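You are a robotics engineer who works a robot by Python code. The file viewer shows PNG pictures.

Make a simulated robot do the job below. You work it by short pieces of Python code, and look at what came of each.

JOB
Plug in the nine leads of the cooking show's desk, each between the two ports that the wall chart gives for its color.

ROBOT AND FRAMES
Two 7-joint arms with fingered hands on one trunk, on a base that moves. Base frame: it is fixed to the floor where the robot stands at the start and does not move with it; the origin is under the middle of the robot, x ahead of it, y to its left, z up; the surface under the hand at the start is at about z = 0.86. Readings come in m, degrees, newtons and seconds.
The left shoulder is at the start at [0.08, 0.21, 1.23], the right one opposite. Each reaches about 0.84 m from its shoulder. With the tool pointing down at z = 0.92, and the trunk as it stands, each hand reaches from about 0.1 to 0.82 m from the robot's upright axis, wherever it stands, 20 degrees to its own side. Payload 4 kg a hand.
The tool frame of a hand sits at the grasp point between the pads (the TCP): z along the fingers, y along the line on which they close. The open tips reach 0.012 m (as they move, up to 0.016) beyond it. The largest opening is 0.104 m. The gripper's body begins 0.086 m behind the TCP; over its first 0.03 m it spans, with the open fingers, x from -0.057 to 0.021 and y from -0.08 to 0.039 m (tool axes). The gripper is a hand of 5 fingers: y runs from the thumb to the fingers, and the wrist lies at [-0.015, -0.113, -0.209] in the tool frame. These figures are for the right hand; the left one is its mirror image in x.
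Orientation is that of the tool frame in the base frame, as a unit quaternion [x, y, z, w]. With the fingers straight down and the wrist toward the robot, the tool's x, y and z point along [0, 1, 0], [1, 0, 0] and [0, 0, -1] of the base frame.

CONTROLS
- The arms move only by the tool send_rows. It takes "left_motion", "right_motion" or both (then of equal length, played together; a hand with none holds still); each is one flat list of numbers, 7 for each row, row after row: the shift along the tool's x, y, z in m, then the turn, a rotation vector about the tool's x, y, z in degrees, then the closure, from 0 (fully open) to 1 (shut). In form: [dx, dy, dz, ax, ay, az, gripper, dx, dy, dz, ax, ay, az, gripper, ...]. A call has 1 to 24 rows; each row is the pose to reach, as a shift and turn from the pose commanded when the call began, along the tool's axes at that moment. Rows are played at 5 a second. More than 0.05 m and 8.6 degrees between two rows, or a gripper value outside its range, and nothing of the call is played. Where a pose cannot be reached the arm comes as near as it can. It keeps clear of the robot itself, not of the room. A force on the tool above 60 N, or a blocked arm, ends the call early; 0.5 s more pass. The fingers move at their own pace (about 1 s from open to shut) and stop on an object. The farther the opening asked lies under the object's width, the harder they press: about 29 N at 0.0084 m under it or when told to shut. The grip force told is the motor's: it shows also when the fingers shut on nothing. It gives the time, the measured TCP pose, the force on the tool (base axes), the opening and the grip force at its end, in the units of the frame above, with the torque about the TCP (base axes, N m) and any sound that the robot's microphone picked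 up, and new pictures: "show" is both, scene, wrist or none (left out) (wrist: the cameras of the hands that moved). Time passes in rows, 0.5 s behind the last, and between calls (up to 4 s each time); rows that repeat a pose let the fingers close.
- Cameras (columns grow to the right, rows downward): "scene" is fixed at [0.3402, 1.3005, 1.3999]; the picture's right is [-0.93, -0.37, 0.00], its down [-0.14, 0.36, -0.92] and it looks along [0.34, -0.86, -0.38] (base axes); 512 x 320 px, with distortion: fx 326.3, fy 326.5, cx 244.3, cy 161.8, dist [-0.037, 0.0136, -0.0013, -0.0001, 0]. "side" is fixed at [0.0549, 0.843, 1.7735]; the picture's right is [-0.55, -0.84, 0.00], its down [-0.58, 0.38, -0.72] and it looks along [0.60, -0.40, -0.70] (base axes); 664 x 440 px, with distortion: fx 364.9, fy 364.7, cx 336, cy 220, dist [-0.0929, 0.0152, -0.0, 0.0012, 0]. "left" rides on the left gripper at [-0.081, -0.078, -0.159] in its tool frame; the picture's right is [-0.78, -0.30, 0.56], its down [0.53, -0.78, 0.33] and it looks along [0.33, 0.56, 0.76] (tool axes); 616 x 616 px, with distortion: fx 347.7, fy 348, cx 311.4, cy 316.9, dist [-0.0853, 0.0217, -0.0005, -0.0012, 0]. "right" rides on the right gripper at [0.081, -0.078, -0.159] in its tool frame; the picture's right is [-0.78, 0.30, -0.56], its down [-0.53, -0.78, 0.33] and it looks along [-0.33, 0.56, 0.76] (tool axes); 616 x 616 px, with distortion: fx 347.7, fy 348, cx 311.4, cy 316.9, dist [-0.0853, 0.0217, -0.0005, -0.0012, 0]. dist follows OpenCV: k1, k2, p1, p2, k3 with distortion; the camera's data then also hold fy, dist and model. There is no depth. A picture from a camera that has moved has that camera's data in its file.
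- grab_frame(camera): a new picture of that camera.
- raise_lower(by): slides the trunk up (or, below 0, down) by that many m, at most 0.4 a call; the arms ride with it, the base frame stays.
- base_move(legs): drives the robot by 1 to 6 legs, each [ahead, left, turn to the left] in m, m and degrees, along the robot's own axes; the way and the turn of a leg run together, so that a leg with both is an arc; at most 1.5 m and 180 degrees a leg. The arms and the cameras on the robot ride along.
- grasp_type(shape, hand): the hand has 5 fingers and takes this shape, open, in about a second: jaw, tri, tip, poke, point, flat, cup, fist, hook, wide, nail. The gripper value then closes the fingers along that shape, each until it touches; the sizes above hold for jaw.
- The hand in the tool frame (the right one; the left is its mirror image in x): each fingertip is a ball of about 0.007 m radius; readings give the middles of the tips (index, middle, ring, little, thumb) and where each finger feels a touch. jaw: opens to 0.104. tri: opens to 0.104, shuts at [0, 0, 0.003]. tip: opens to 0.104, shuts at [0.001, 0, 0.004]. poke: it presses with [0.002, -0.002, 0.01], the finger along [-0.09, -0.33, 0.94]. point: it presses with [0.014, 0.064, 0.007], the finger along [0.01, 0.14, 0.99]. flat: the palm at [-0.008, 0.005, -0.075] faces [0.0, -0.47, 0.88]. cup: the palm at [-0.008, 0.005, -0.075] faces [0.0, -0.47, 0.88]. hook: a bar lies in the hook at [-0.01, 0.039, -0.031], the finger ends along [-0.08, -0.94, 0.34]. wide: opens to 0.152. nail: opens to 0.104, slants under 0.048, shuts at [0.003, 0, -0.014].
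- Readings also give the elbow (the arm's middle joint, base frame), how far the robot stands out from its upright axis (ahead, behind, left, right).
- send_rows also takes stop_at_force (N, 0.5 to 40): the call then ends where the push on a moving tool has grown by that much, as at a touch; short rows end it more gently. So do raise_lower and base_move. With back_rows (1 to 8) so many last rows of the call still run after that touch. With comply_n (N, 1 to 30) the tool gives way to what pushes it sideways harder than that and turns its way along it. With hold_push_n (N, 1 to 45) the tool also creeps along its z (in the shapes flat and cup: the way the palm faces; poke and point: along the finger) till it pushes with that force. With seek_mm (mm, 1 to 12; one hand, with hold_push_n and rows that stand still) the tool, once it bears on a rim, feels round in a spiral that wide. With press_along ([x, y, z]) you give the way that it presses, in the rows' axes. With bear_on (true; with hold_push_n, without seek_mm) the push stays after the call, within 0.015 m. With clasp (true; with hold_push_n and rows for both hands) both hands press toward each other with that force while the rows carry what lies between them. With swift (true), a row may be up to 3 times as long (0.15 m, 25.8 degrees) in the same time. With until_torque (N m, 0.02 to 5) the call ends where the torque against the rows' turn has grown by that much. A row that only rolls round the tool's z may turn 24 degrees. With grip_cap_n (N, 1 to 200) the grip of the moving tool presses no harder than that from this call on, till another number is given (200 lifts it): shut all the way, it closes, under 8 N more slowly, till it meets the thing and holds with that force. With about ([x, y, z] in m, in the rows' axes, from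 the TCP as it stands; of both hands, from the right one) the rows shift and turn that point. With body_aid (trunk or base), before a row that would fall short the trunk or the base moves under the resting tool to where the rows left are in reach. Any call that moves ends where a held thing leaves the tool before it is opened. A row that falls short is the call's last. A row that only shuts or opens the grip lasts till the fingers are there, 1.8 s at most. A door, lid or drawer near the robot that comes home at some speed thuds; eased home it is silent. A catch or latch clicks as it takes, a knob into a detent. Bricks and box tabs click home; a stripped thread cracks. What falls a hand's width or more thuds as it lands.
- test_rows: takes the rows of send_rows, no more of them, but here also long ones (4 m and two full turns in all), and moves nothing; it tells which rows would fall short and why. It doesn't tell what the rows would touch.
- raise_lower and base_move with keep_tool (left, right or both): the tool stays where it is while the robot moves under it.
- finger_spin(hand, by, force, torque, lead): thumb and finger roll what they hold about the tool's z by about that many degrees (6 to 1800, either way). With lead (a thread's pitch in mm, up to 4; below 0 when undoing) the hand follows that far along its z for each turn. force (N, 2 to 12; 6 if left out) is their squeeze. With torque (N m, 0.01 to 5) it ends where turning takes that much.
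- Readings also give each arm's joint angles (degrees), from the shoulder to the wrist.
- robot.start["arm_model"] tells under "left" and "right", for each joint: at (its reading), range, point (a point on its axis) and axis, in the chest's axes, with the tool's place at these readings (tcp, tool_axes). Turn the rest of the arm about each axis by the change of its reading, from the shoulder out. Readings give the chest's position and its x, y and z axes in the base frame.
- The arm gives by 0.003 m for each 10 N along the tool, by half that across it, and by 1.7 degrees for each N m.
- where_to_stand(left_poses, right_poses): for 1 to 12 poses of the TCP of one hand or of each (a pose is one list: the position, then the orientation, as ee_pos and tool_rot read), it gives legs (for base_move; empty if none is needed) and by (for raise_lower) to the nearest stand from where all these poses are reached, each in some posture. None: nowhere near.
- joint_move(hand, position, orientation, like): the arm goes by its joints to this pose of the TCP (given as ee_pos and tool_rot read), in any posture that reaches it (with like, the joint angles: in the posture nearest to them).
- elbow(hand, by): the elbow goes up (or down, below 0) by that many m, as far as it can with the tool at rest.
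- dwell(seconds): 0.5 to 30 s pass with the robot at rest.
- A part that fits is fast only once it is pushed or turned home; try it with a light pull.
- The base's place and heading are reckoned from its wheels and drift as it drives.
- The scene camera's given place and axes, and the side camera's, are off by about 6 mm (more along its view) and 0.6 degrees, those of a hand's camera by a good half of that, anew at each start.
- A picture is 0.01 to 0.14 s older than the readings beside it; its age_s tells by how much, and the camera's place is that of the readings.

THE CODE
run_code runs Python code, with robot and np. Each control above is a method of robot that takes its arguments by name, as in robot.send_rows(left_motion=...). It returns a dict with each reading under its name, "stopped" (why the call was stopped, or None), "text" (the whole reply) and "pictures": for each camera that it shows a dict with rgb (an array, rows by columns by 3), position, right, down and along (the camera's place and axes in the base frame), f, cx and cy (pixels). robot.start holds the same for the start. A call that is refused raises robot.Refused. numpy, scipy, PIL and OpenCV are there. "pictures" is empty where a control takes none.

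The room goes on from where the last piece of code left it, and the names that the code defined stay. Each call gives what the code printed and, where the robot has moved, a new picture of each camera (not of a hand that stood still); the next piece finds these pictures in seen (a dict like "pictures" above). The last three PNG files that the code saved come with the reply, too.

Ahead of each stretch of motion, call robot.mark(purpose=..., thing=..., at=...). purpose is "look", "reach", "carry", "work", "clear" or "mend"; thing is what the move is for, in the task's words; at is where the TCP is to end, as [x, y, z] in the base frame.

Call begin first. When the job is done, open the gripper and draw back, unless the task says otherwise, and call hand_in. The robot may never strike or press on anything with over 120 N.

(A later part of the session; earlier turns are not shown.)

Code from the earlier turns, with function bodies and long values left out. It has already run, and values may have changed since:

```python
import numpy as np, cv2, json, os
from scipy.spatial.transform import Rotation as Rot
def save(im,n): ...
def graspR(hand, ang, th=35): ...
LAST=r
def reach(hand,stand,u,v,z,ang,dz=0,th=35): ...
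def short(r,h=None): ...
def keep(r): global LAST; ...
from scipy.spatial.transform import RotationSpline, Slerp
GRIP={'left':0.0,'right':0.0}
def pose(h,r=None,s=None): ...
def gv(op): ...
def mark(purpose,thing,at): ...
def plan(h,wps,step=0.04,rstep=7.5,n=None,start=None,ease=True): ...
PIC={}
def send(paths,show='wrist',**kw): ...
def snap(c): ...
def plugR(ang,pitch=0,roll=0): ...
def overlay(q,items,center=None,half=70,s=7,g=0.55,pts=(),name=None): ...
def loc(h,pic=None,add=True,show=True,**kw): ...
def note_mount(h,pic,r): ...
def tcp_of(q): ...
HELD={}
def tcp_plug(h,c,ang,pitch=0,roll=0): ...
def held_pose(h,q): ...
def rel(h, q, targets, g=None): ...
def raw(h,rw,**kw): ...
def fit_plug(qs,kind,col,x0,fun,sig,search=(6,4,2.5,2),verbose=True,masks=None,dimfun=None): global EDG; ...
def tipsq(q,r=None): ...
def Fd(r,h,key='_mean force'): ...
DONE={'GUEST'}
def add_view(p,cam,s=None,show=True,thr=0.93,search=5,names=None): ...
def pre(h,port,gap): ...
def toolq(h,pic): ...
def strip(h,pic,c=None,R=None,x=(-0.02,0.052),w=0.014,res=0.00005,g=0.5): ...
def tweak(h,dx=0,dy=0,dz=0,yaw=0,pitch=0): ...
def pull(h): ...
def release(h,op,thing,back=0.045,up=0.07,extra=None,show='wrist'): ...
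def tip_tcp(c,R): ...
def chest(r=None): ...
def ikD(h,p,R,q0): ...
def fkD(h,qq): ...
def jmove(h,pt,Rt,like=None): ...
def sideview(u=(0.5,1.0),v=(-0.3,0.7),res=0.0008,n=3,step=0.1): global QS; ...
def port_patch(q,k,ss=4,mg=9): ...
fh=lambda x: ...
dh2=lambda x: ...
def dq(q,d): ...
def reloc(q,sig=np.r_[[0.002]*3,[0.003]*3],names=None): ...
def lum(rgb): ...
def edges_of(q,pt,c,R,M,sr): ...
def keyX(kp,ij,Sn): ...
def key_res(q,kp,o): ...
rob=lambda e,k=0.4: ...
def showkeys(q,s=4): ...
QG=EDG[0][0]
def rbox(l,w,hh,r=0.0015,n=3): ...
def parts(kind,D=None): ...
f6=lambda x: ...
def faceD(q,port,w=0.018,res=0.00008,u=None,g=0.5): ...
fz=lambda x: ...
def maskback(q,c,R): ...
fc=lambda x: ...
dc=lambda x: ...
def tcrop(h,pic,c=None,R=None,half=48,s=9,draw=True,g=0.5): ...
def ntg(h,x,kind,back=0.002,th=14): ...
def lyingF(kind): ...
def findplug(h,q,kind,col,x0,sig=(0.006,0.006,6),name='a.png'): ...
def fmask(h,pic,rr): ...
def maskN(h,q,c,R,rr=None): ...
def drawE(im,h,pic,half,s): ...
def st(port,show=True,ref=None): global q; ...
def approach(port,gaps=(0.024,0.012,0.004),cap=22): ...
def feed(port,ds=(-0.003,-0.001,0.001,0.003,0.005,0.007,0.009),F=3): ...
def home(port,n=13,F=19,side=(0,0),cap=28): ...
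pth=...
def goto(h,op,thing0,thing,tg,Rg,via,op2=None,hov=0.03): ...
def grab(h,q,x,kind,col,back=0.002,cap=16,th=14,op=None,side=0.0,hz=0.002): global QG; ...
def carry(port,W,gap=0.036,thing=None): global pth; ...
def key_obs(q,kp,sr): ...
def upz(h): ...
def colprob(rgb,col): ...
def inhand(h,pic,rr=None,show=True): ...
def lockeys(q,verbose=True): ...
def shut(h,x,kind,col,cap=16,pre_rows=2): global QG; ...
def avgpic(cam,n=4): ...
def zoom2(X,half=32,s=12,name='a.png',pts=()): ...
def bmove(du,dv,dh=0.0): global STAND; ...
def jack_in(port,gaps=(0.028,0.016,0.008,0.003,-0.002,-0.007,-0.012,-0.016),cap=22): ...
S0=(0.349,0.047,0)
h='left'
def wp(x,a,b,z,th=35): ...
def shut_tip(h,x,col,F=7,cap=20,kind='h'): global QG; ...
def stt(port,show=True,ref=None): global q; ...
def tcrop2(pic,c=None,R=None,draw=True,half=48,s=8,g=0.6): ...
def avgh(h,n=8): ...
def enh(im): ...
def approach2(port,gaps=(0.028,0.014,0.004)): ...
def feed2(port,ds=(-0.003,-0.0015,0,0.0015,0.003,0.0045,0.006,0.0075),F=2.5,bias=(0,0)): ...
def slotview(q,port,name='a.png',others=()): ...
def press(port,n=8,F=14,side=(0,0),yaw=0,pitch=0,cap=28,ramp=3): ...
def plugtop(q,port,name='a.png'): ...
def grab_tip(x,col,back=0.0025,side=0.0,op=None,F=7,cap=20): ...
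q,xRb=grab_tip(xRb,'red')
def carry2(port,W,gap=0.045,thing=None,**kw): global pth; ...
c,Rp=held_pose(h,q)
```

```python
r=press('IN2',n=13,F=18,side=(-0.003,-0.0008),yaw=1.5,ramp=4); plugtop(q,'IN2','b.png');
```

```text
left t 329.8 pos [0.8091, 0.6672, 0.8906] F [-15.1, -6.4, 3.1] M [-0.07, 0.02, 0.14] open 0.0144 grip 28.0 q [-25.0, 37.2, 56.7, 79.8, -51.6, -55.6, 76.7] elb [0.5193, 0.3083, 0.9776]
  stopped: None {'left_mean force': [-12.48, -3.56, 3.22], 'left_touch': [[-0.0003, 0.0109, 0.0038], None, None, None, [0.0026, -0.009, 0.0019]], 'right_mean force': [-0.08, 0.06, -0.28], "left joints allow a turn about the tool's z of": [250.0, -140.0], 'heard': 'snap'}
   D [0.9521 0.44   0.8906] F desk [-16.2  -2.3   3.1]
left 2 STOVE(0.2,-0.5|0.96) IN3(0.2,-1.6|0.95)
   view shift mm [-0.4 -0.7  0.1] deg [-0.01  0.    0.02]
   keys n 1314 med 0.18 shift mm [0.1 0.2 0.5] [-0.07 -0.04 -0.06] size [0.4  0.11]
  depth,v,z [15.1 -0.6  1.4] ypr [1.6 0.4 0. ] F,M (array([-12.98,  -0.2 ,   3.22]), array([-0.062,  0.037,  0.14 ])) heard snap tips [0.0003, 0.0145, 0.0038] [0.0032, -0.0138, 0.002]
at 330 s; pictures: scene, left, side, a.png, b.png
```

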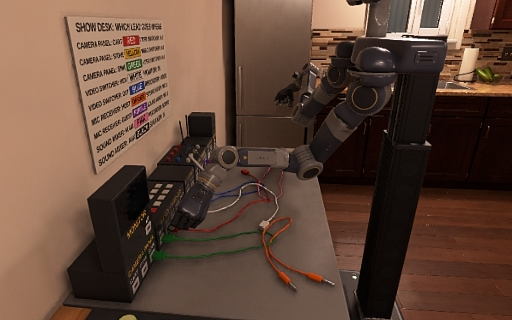

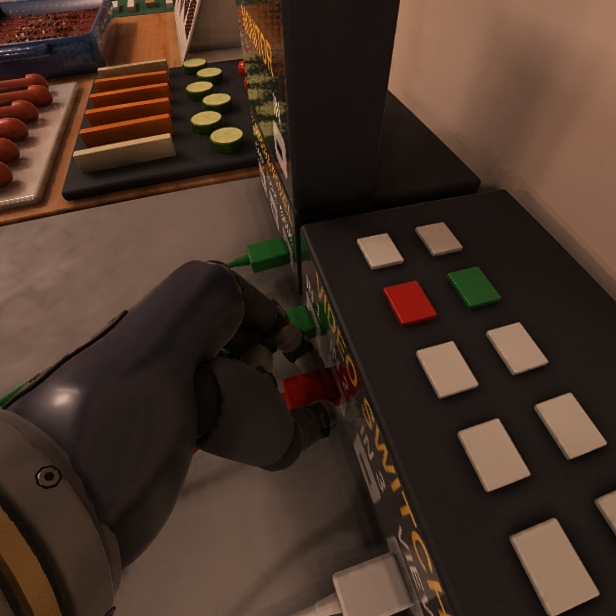

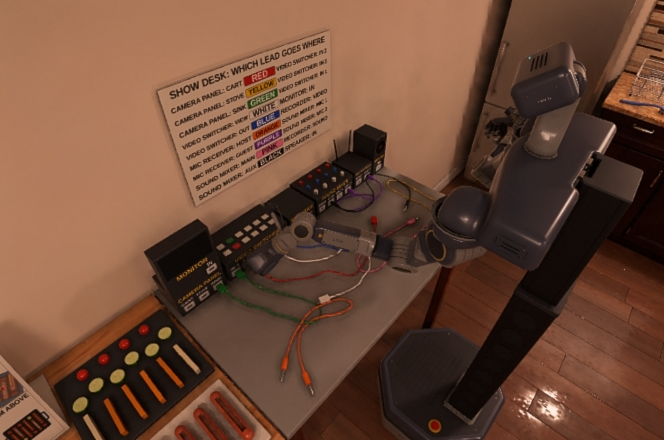

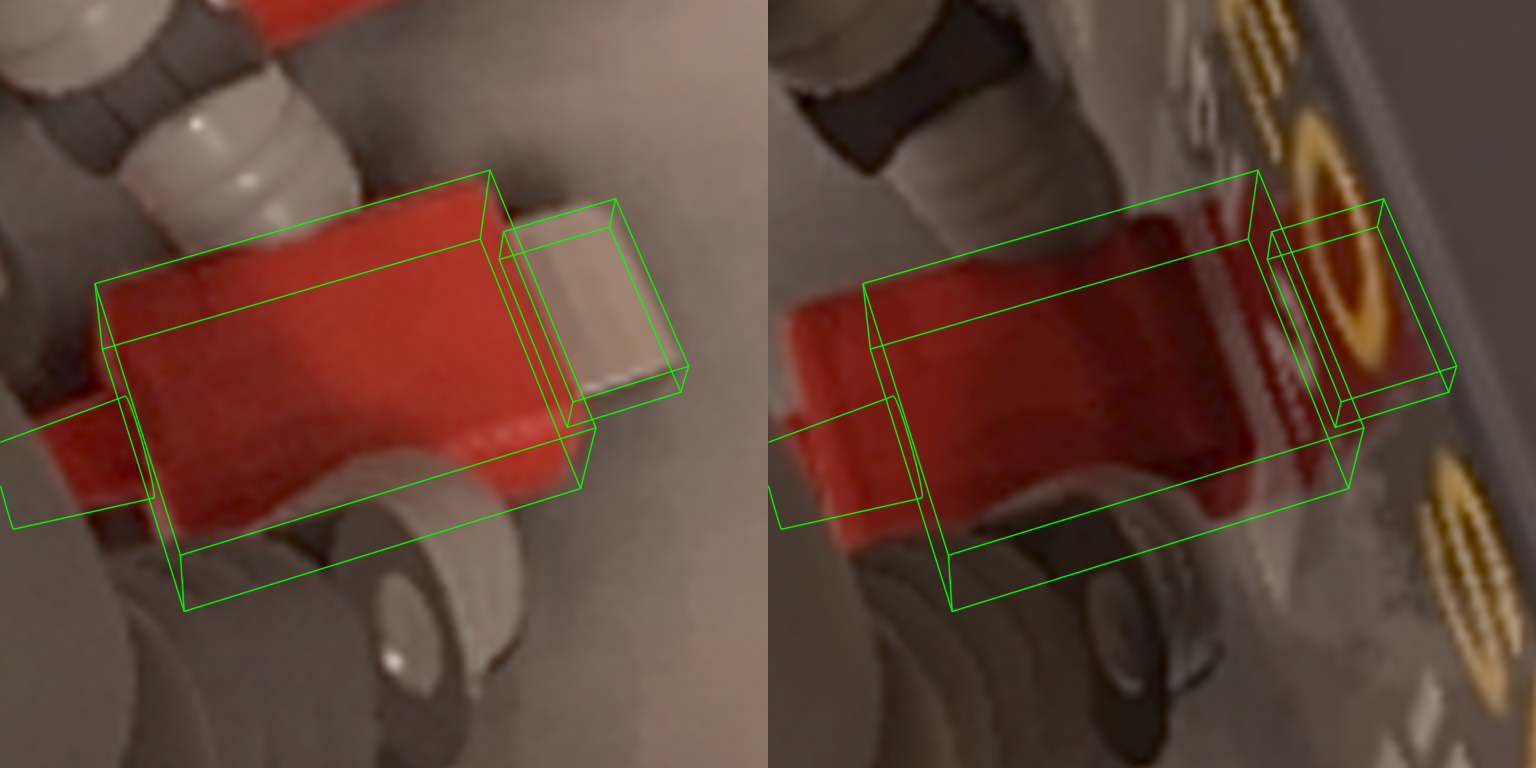

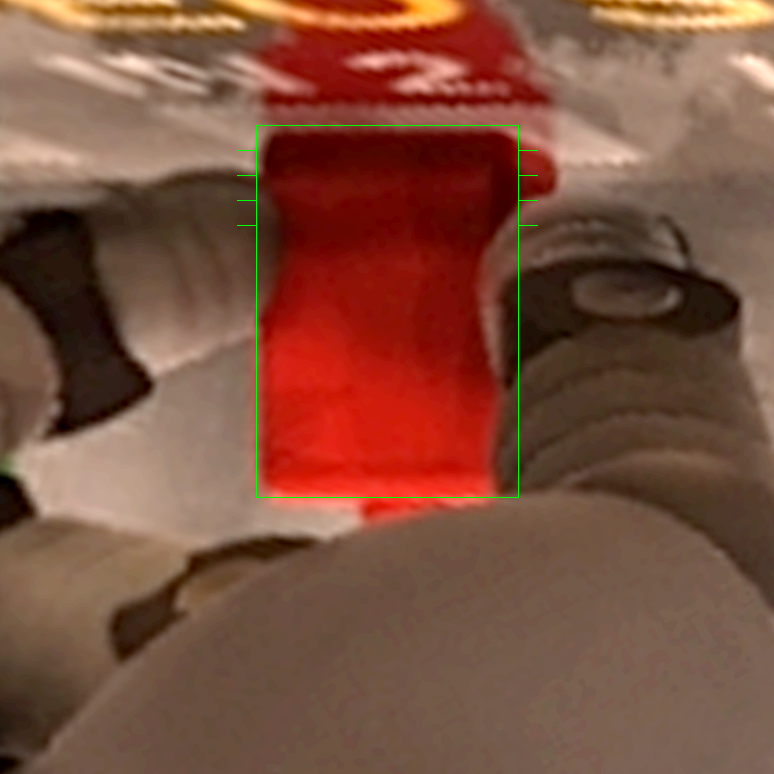

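```python
r=pull(h)
print(reach('left',S0,0.692,-0.076,0.856,-100,dz=-0.005,th=14))
if Fd(r,h,'_wrist_force')[0][0]>2.5:
    DONE.add('IN2'); TH=14
    tg,Rg=ntg(h,[0.691,-0.075,-100],'j')
    q=goto(h,0.027,'red lead','pink lead',tg,Rg,[((0.90,0.42,0.95),graspR(h,-5,33)),((0.78,0.17,0.965),graspR(h,-55,22))],op2=0.027,hov=0.07)
    r=keep(robot.grasp_type(shape='nail',hand='left')); short(r,h); GRIP[h]=0.0
    snap(h); q=loc(h,add=False); save(sideview(),'b.png')
    fj=lyingF('j')
    xP1=fit_plug(q,'j','pink',[0.691,-0.075,-100],fj,[0.006,0.006,6],search=(9,6,4,2.5,2))
    xP2=fit_plug(q,'j','pink',[0.636,-0.083,-98],fj,[0.006,0.006,6],search=(9,6,4,2.5,2))
    overlay(q,[('j',)+fj(xP1),('j',)+fj(xP2)],half=110,s=4,name='a.png',pts=tipsq(q))
```

```text
left t 331.2 pos [0.807, 0.6661, 0.8892] F [4.8, 4.4, 1.4] M [0.09, -0.03, 0.0] open 0.0144 grip 27.8 q [-26.5, 35.3, 57.1, 82.3, -49.8, -55.7, 76.4] elb [0.5078, 0.3056, 0.9744]
  stopped: None {'left_mean force': [-0.05, 3.25, 1.98], 'left_touch': [[-0.0001, 0.0119, 0.004], None, None, None, [-0.0001, -0.0096, 0.0029]], 'right_mean force': [0.11, 0.12, 0.21], "left joints allow a turn about the tool's z of": [250.0, -150.0]}
   D [0.9498 0.4395 0.8892] F desk [5.8 3.  1.4]
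pull [5.78 3.01 1.4 ] moved mm -2.3
36
left t 334.0 pos [0.7977, 0.6619, 0.9128] F [0.7, -0.6, 0.1] M [-0.02, -0.02, 0.03] open 0.0288 grip 0.0 q [-27.3, 35.9, 56.6, 86.6, -48.9, -59.4, 73.4] elb [0.5124, 0.3019, 0.9767]
  stopped: None {"left joints allow a turn about the tool's z of": [260.0, -150.0]}
   D [0.9397 0.4379 0.9128] err mm [-2.1 -1.6 -0.4] deg [ 0.1  0.2 -0.2] rows 4
left t 338.1 pos [0.692, 0.1029, 0.9242] F [0.0, -0.2, 0.6] M [-0.01, 0.01, -0.03] open 0.0288 grip 0.1 q [-79.6, 17.6, 27.7, 110.3, -22.3, -88.1, 38.9] elb [0.3745, 0.2817, 0.9325]
  stopped: None {"left joints allow a turn about the tool's z of": [240.0, -170.0]}
   D [ 0.6927 -0.0746  0.9242] err mm [0.2 0.  2.2] deg [-0.2  0.2 -0.1] rows 17
left 2 SOUND(1.5,-0.3|0.99) MAIN(1.4,0.0|0.99) MIC1(1.4,0.2|0.99) HOST(1.5,0.4|0.96) SPK(1.3,0.4|0.99)
   view shift mm [0.1 0.5 0.8] deg [ 0.01 -0.07 -0.07]
left t 339.0 pos [0.6921, 0.1031, 0.9241] F [0.5, -0.3, 0.3] M [-0.01, -0.01, 0.02] open 0.1001 grip 0.1 q [-79.6, 17.6, 27.7, 110.3, -22.3, -88.1, 38.9] elb [0.3745, 0.2817, 0.9325]
left 2 SOUND(1.5,-0.0|0.99) MAIN(1.4,0.1|0.99) MIC1(1.4,0.2|0.99) HOST(1.4,0.5|0.96) SPK(1.2,0.4|0.99)
   view shift mm [0.3 0.6 0.7] deg [ 0.01 -0.06 -0.05]
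pink fit [   0.6931   -0.0698 -101.9606] n 64 inl 49 med px 0.36
pink fit [  0.6345  -0.0813 -99.1582] n 107 inl 63 med px 0.49
crop origin 228 303 scale 4
at 339 s; pictures: scene, left, side, b.png, a.png
```

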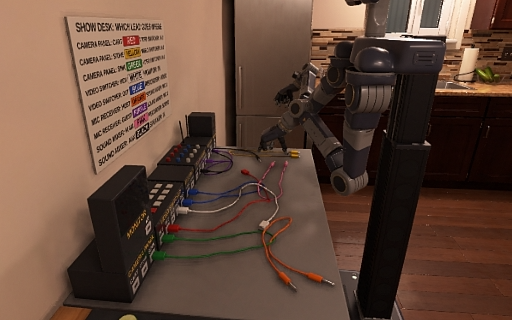

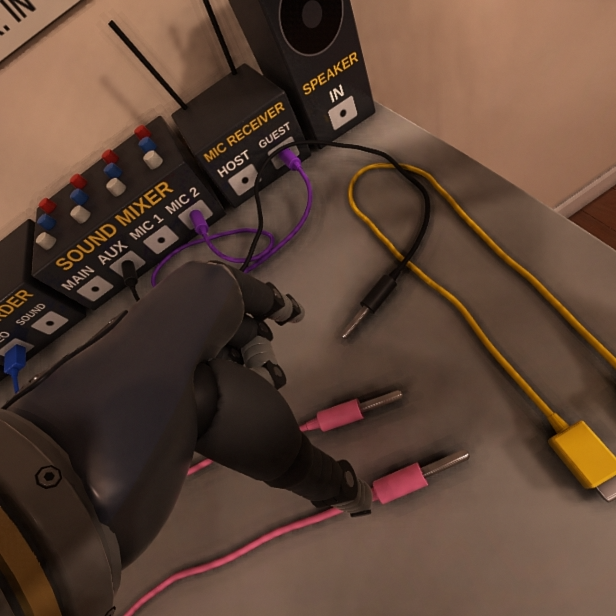

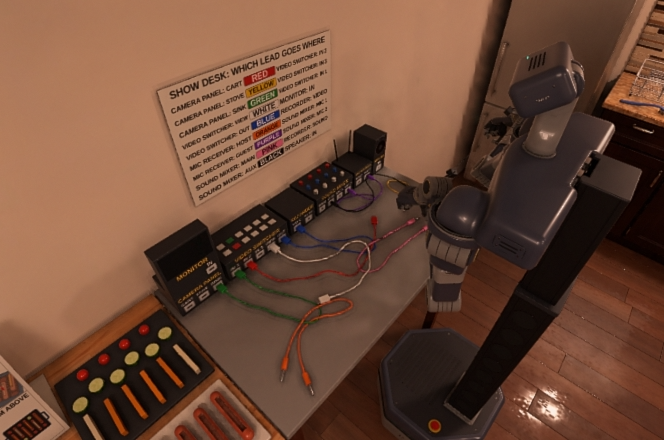

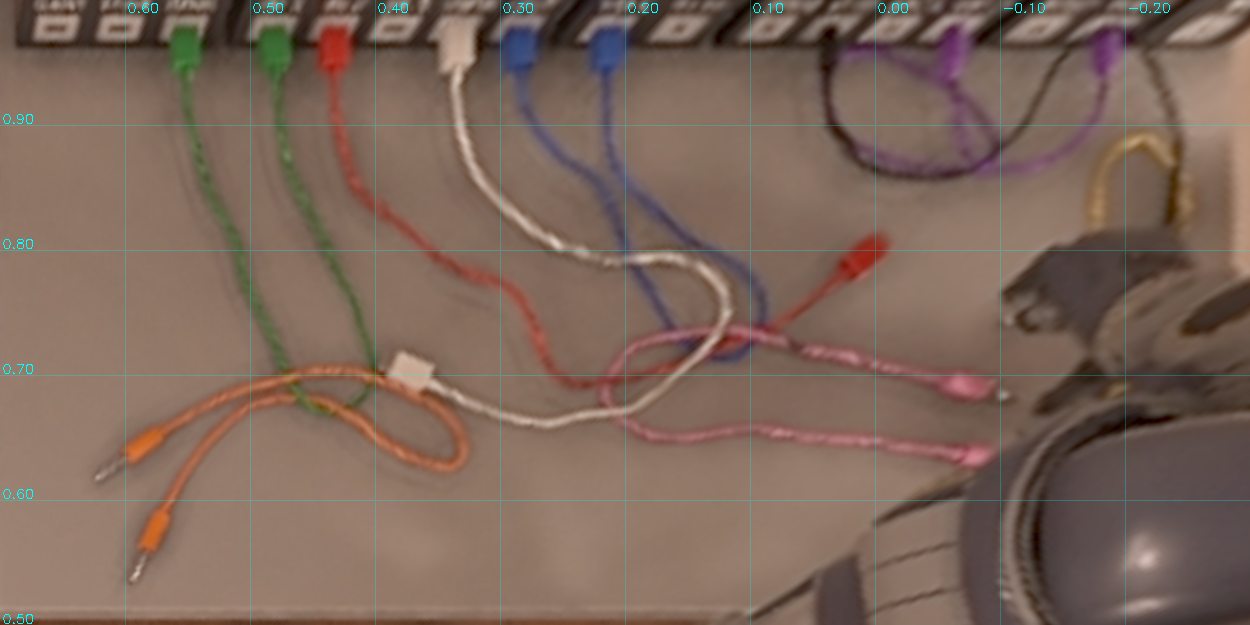

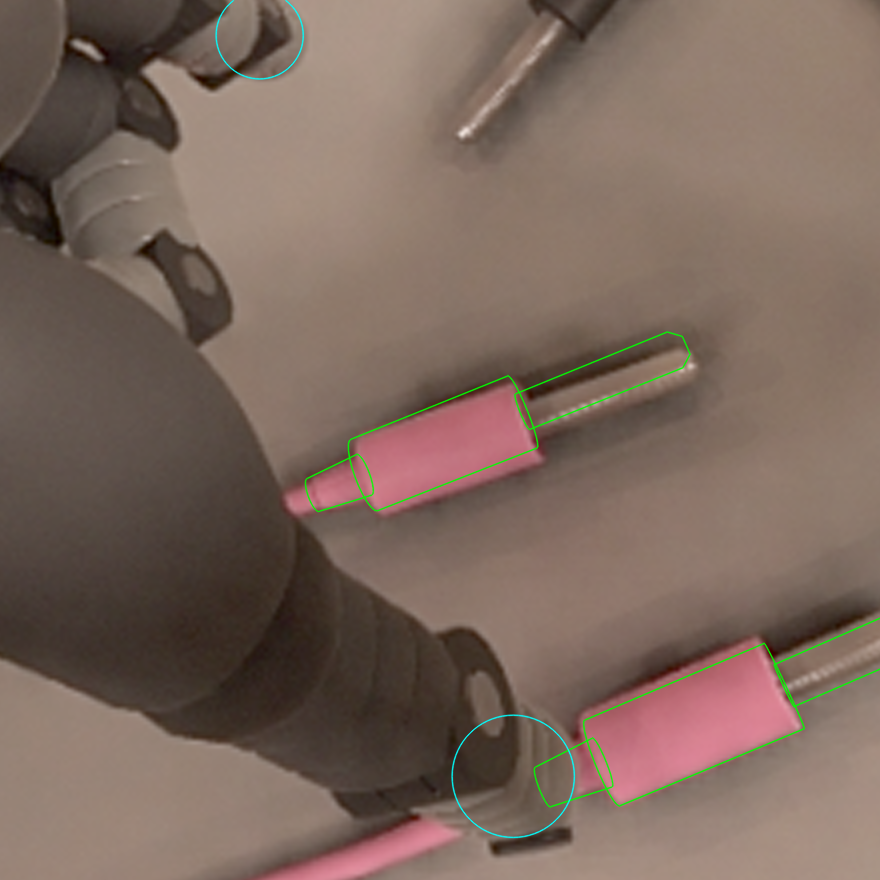

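```python
M=colprob(q['rgb'],'pink'); save(np.hstack([cv2.resize((np.clip(M/M.max(),0,1)*255).astype(np.uint8)[370:520,290:480],None,fx=4,fy=4)[...,None].repeat(3,2),cv2.resize(q['rgb'][370:520,290:480],None,fx=4,fy=4)]),'b.png')
xP1=fit_plug(q,'j','pink',[0.6922,-0.0698,-105],fj,[0.006,0.006,6],search=(2.5,2,2))
overlay(q,[('j',)+fj(xP1)],half=70,s=6,name='a.png');
```

```text
pink fit [   0.6931   -0.0699 -102.2854] n 63 inl 50 med px 0.34
crop origin 268 343 scale 6
at 339 s; pictures: b.png, a.png
```

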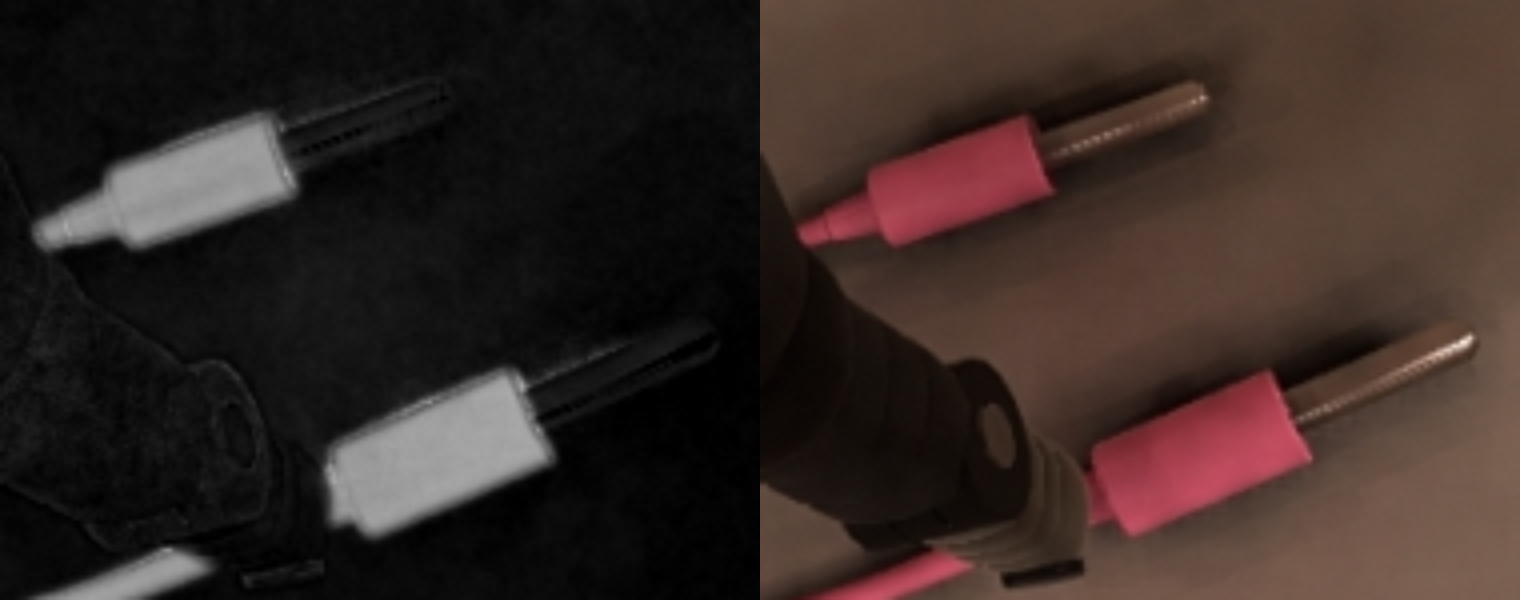

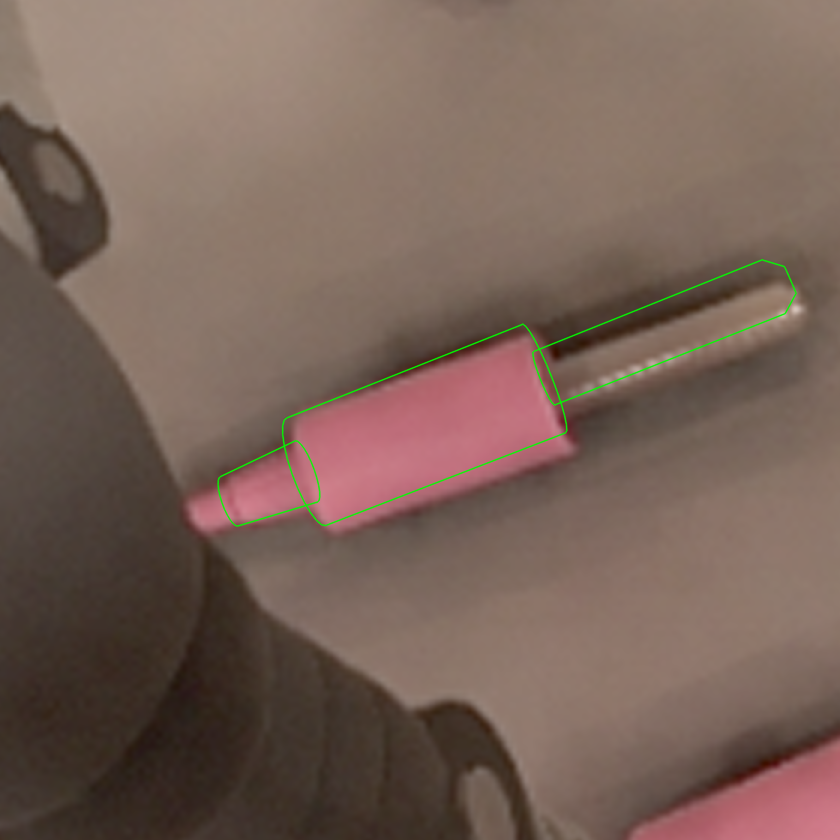

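```python
_colprob2=colprob
def colprob(rgb,col):
    x=rgb.astype(np.float32); R,G,B=x[...,0],x[...,1],x[...,2]
    if col=='pink': return (R-1.33*G)/90
    if col=='orange': return (R-1.65*B)/120
    return _colprob2(rgb,col)
xP1=fit_plug(q,'j','pink',[0.6915,-0.0698,-104],fj,[0.006,0.006,6],search=(4,2.5,2))
xP2=fit_plug(q,'j','pink',xP2,fj,[0.006,0.006,6],search=(4,2.5,2))
overlay(q,[('j',)+fj(xP1),('j',)+fj(xP2)],half=110,s=4,name='a.png');
n=plugR(xP1[2])[:2,1]; print('P2 lateral',(xP2[:2]-xP1[:2])@n,'along',(xP2[:2]-xP1[:2])@plugR(xP1[2])[:2,0])
qP=q
```

```text
pink fit [   0.6917   -0.0697 -104.78  ] n 99 inl 84 med px 0.33
pink fit [  0.6349  -0.081  -98.8417] n 109 inl 85 med px 0.47
crop origin 229 305 scale 4
P2 lateral -0.05199511614748 along 0.025345983206036028
at 339 s; pictures: a.png
```

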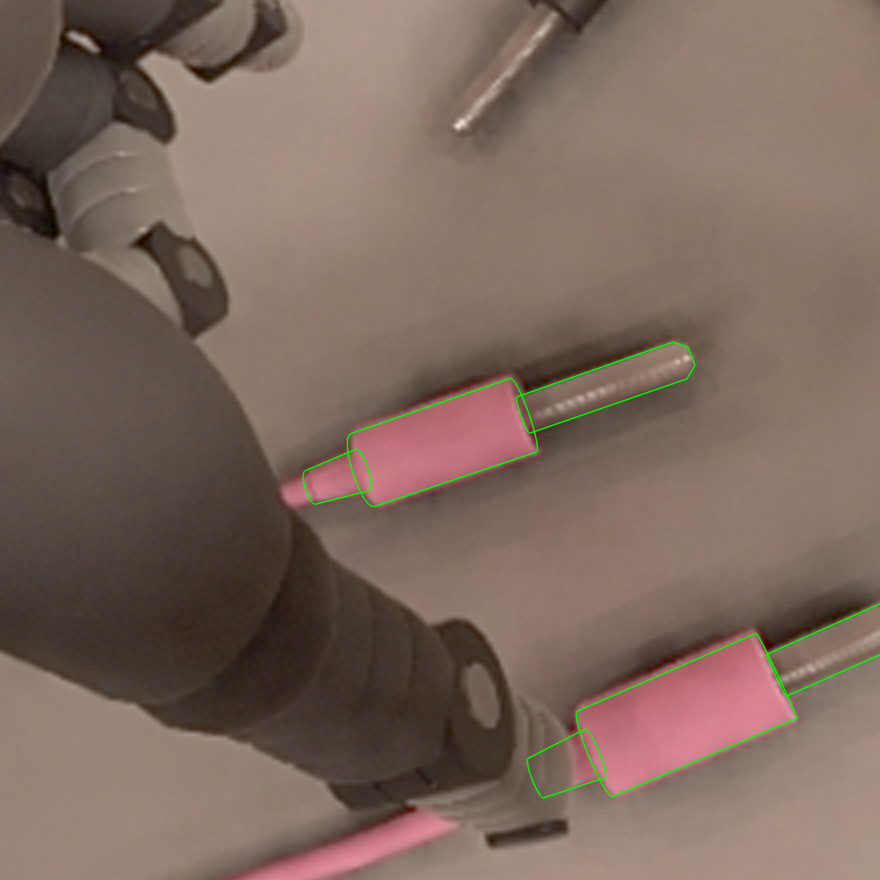

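```python
def sink(h,q,x,kind,op,z=0.028,n=5,th=14,back=0.002):
    tg,Rg=ntg(h,x,kind,back,th); p,R=tcp_of(q); sl=Slerp([0,1],Rot.from_matrix([R,Rg]))
    T=[(p+(tg+[0,0,z]-p)*t,sl(t).as_matrix()) for t in np.linspace(0,1,n+1)[1:]]
    r=raw(h,rel(h,q,T,gv(op))); note_mount(h,PIC[h],r); return lockeys(loc(h,add=False))
mark('reach','pink lead',ntg(h,xP1,'j')[0])
q=sink(h,q,xP1,'j',0.021)
xP1=fit_plug(q,'j','pink',xP1,fj,[0.002,0.002,2],search=(4,2.5,2),masks=[fmask(h,q,LAST)])
q=grab(h,q,xP1,'j','pink',back=0.002,cap=20)
print(LAST.get('left_touch')); save(strip(h,q),'b.png')
```

```text
left t 340.4 pos [0.6913, 0.1082, 0.8804] F [-0.7, -0.6, -0.1] M [-0.02, 0.01, 0.01] open 0.0303 grip 0.1 q [-78.8, 10.4, 28.2, 107.9, -16.2, -79.0, 38.1] elb [0.3588, 0.3186, 0.9272]
  stopped: None {"left joints allow a turn about the tool's z of": [240.0, -180.0]}
   D [ 0.6934 -0.0693  0.8804] F desk [-0.8 -0.4 -0.1]
left 2 MAIN(0.3,0.1|0.99) MIC1(0.2,0.2|0.99) HOST(0.2,0.2|0.94) SPK(-0.5,-0.2|0.99)
   view shift mm [-0.4  0.1  0.2] deg [-0.02 -0.02  0.09]
pink fit [   0.6918   -0.0697 -105.2109] n 89 inl 71 med px 0.35
left t 341.7 pos [0.6917, 0.1076, 0.8536] F [0.0, 0.0, -0.5] M [-0.01, -0.03, 0.01] open 0.0202 grip 0.0 q [-78.5, 7.8, 27.9, 104.6, -14.9, -73.8, 39.1] elb [0.3541, 0.3305, 0.9244]
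  stopped: None {"left joints allow a turn about the tool's z of": [230.0, -170.0]}
   D [ 0.6937 -0.07    0.8536] F desk [ 0.   0.  -0.5]
left t 343.4 pos [0.6922, 0.1079, 0.8528] F [-0.2, 0.8, 2.6] M [0.01, 0.02, 0.02] open 0.0091 grip 12.6 q [-78.5, 7.6, 27.8, 104.5, -14.9, -73.4, 39.2] elb [0.355, 0.3319, 0.9213]
  stopped: None {'left_mean force': [0.11, 0.21, 2.19], 'left_touch': [[-0.0038, 0.0066, -0.0132], None, None, None, [-0.0026, -0.0082, -0.015]], 'right_mean force': [-0.2, 0.07, 0.06], "left joints allow a turn about the tool's z of": [230.0, -170.0]}
   D [ 0.6942 -0.0698  0.8528] tips [-0.004, 0.0101, -0.0139] [-0.0027, -0.0132, -0.0159]
left 2 MIC1(0.1,0.1|0.99) SPK(-0.4,0.0|0.99)
   view shift mm [-0.5 -0.1  0.2] deg [-0.01 -0.02  0.05]
pink fit [   0.6924   -0.0697 -107.31  ] n 84 inl 56 med px 0.28
in hand: centre [ -3.7  -1.4 -13.7] skew yaw,pitch(-up),roll [-1.9  0.1 -0. ]
[[-0.0038, 0.0066, -0.0132], None, None, None, [-0.0026, -0.0082, -0.015]]
at 343 s; pictures: scene, left, side, a.png, b.png
```

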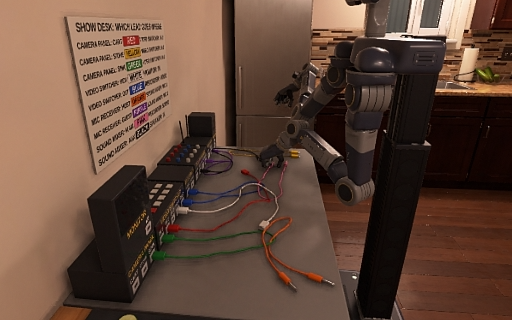

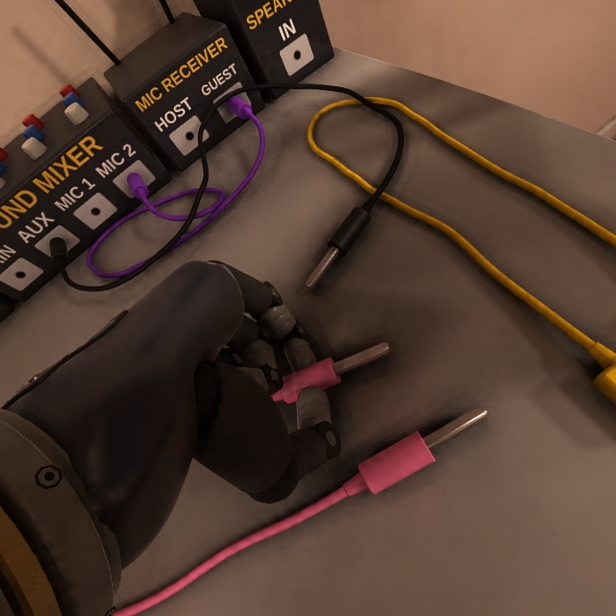

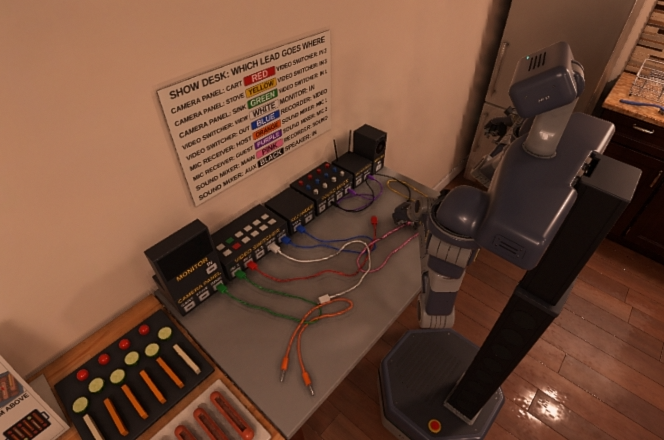

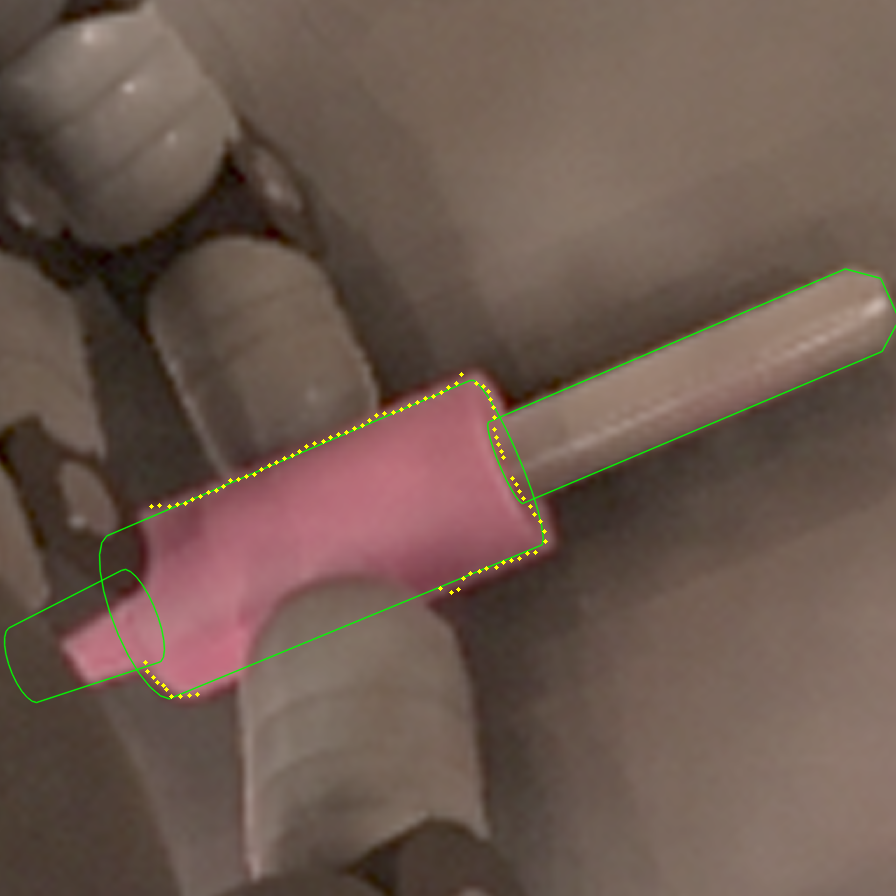

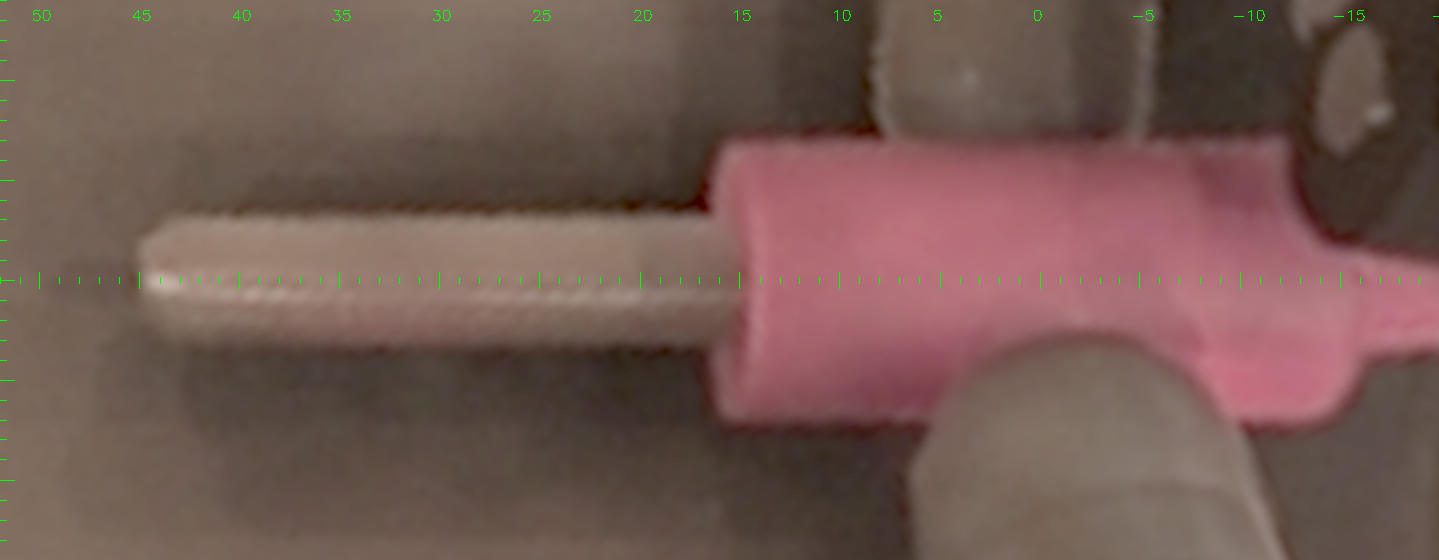

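```python
c,Rp=held_pose(h,q); H0={k:(v.copy() if hasattr(v,'copy') else v) for k,v in HELD[h].items()}
r=carry('SOUND',[(c+[0,0,0.010],-107),(c+[0.008,0.003,0.04],-100),((0.79,-0.02,0.935),-62),((0.855,0.09,0.92),-24)],gap=0.036)
avgh(h,5); st('SOUND'); save(np.vstack([strip(h,QG),strip(h,PIC[h])]),'c.png')
```

```text
left t 347.1 pos [0.8129, 0.389, 0.8704] F [0.1, -0.6, 0.9] M [0.01, -0.01, 0.02] open 0.0081 grip 9.3 q [-50.5, 40.2, 40.8, 71.5, -65.2, -96.8, 101.2] elb [0.4952, 0.2357, 0.9847]
  stopped: None {'left_touch': [[-0.0045, 0.0058, -0.0128], None, None, None, [-0.0025, -0.0086, -0.014]], "left joints allow a turn about the tool's z of": [310.0, -90.0]}
   D [0.8837 0.1704 0.8704] err mm [ 0.6 -1.   0.9] deg [ 0.1 -0.1 -0.4] rows 16
left 2 SOUND(1.3,-0.5|0.97) MAIN(1.6,0.1|0.97)
   view shift mm [-0.4  0.2 -0.4] deg [-0.04 -0.04 -0.05]
   keys n 429 med 0.1 shift mm [0.6 0.  0.1] [0.   0.01 0.01] size [0.37 0.04]
  depth,v,z [-34.7  -1.3   1.3] ypr [-0.2 -0.2  0.1] F,M (array([-0.06, -0.61,  0.9 ]), array([ 0.007, -0.012,  0.02 ])) heard None tips [-0.004, 0.0101, -0.0139] [-0.0025, -0.0129, -0.0151]
left 2 SOUND(1.3,-0.5|0.97) MAIN(1.6,0.1|0.97)
   view shift mm [-0.4  0.2 -0.4] deg [-0.04 -0.04 -0.05]
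   keys n 429 med 0.1 shift mm [ 0.6 -0.   0.1] [0.   0.01 0.01] size [0.38 0.04]
  depth,v,z [-34.7  -1.4   1.3] ypr [-0.2 -0.2  0.1] F,M (array([-0.06, -0.61,  0.9 ]), array([ 0.007, -0.012,  0.02 ])) heard None tips [-0.004, 0.0101, -0.0139] [-0.0025, -0.0129, -0.0151]
at 347 s; pictures: scene, left, side, b.png, a.png, c.png
```

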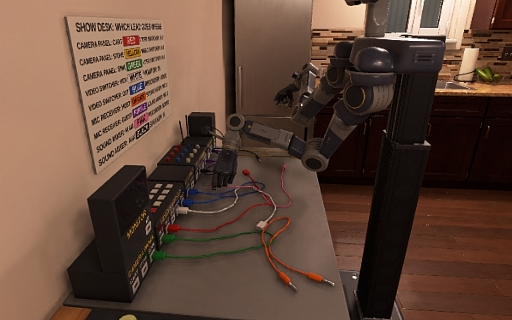

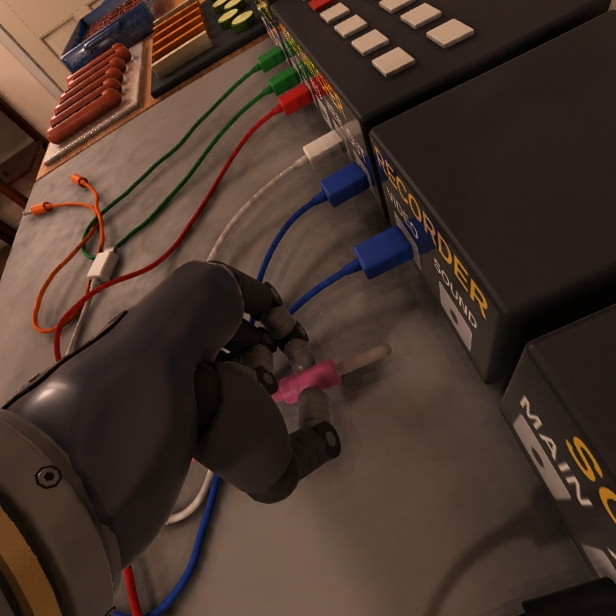

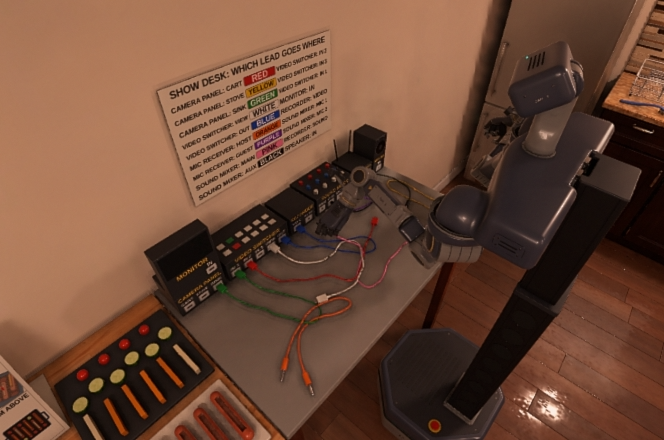

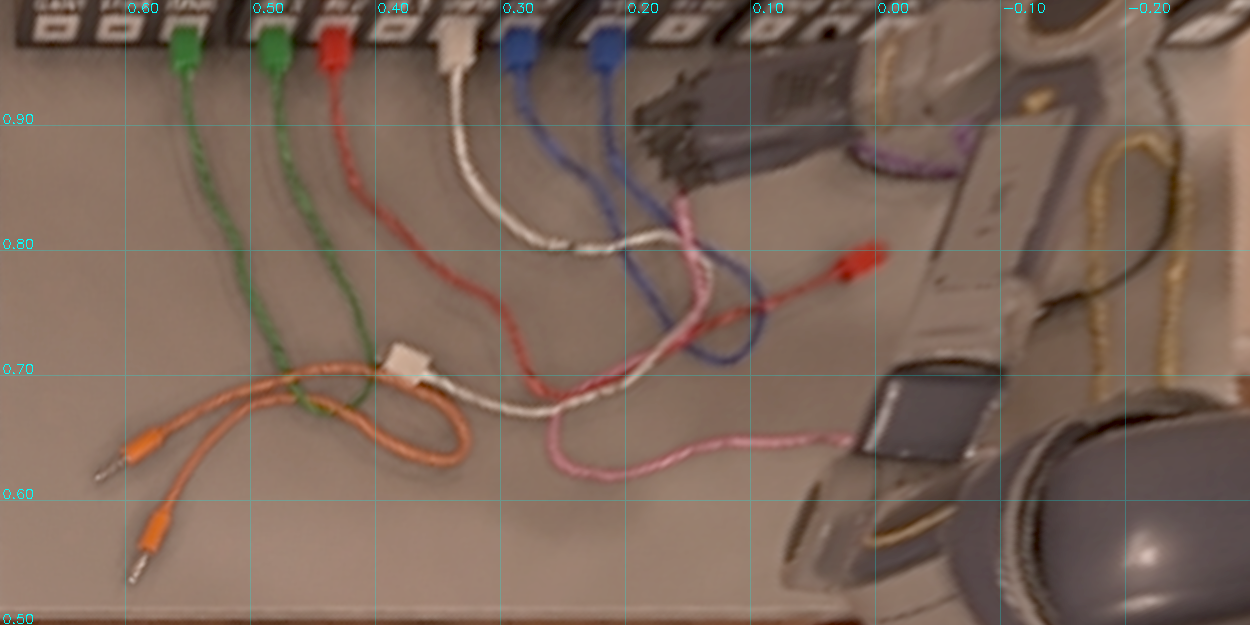

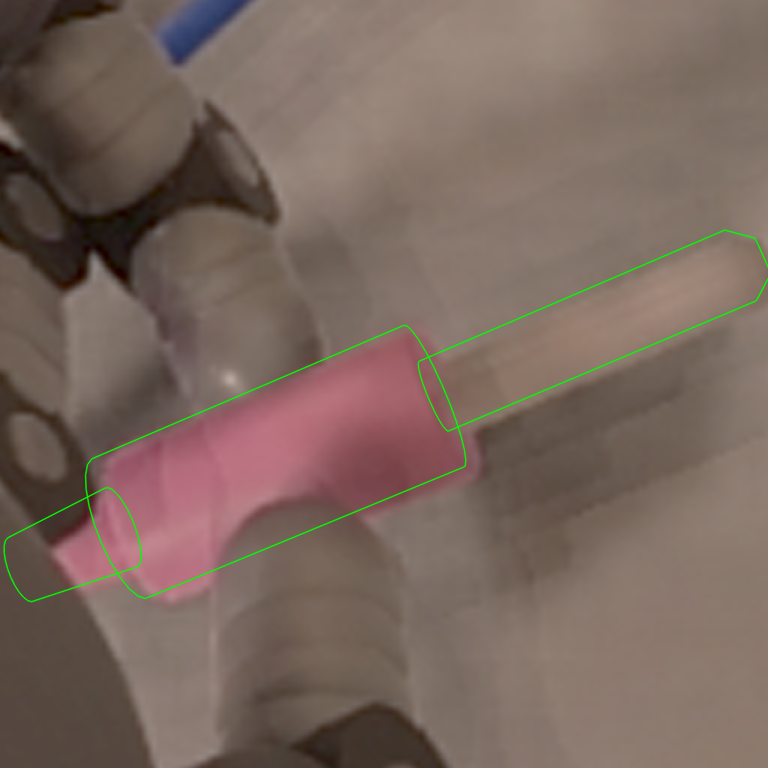

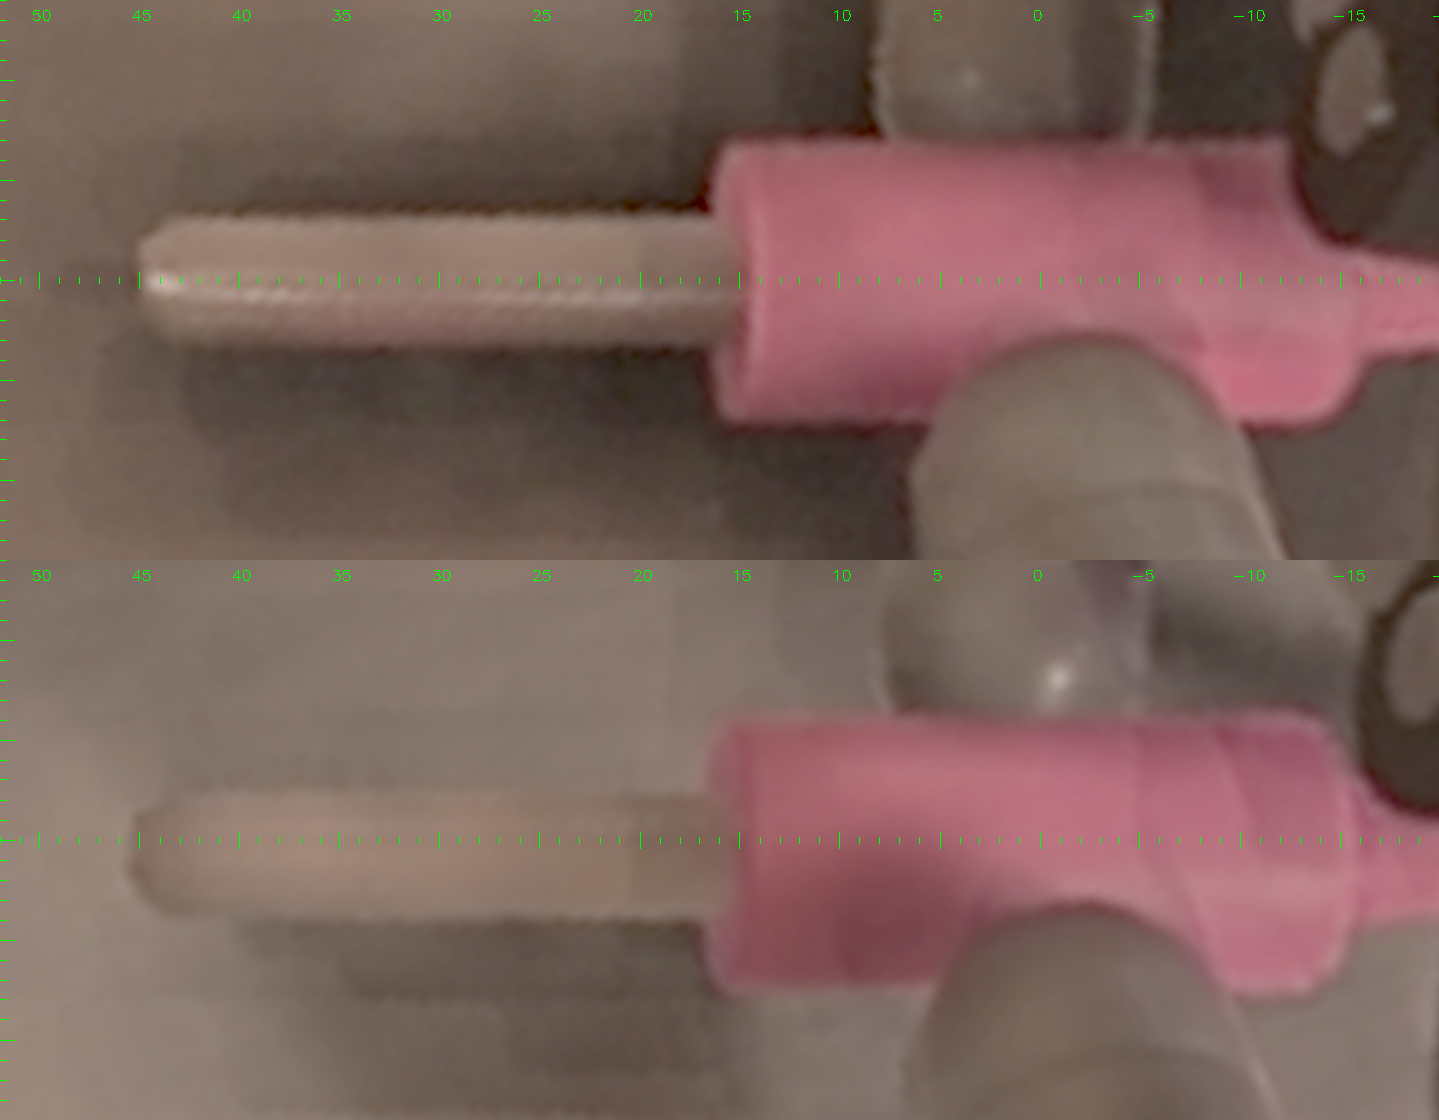

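```python
tweak(h,dx=0.0003,dy=-0.0004,dz=-0.0009,yaw=-0.1)
r=jack_in('SOUND',gaps=(0.024,0.013,0.006,0.002,-0.002,-0.007,-0.012,-0.016),cap=22)
```

```text
left t 349.9 pos [0.8572, 0.402, 0.8691] F [-1.8, -1.4, 0.4] M [0.06, -0.06, -0.02] open 0.0069 grip 14.4 q [-42.6, 47.5, 38.7, 58.5, -67.0, -92.7, 103.8] elb [0.5339, 0.2433, 1.0096]
  stopped: stopped in row 8 (left hand): the force on the tool changed by as much as was asked; the commanded pose now lies on the row's line, as far along as the tool got {'left_touch': [[-0.0055, 0.0061, -0.0138], None, None, None, [-0.0033, -0.0082, -0.0134]], "left joints allow a turn about the tool's z of": [280.0, -70.0], 'stopped in row 8 (left hand)': "the force on the tool changed by as much as was asked; the commanded pose now lies on the row's line, as far along as the tool got"}
   D [0.9298 0.1714 0.8691] F desk [-2.1 -0.9  0.4]
left 2 
   view shift mm [0. 0. 0.] deg [0. 0. 0.]
   keys n 693 med 0.11 shift mm [-0.1  0.6  0.3] [-0.08  0.01 -0.03] size [-0.18  0.1 ]
  depth,v,z [11.8 -0.1  0.1] ypr [ 0.1 -0.1  0.3] F,M (array([-2.1 , -0.89,  0.4 ]), array([ 0.042, -0.074, -0.02 ])) heard None tips [-0.0048, 0.0095, -0.0124] [-0.0029, -0.0134, -0.0159]
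at 350 s; pictures: scene, left, side, a.png, b.png
```

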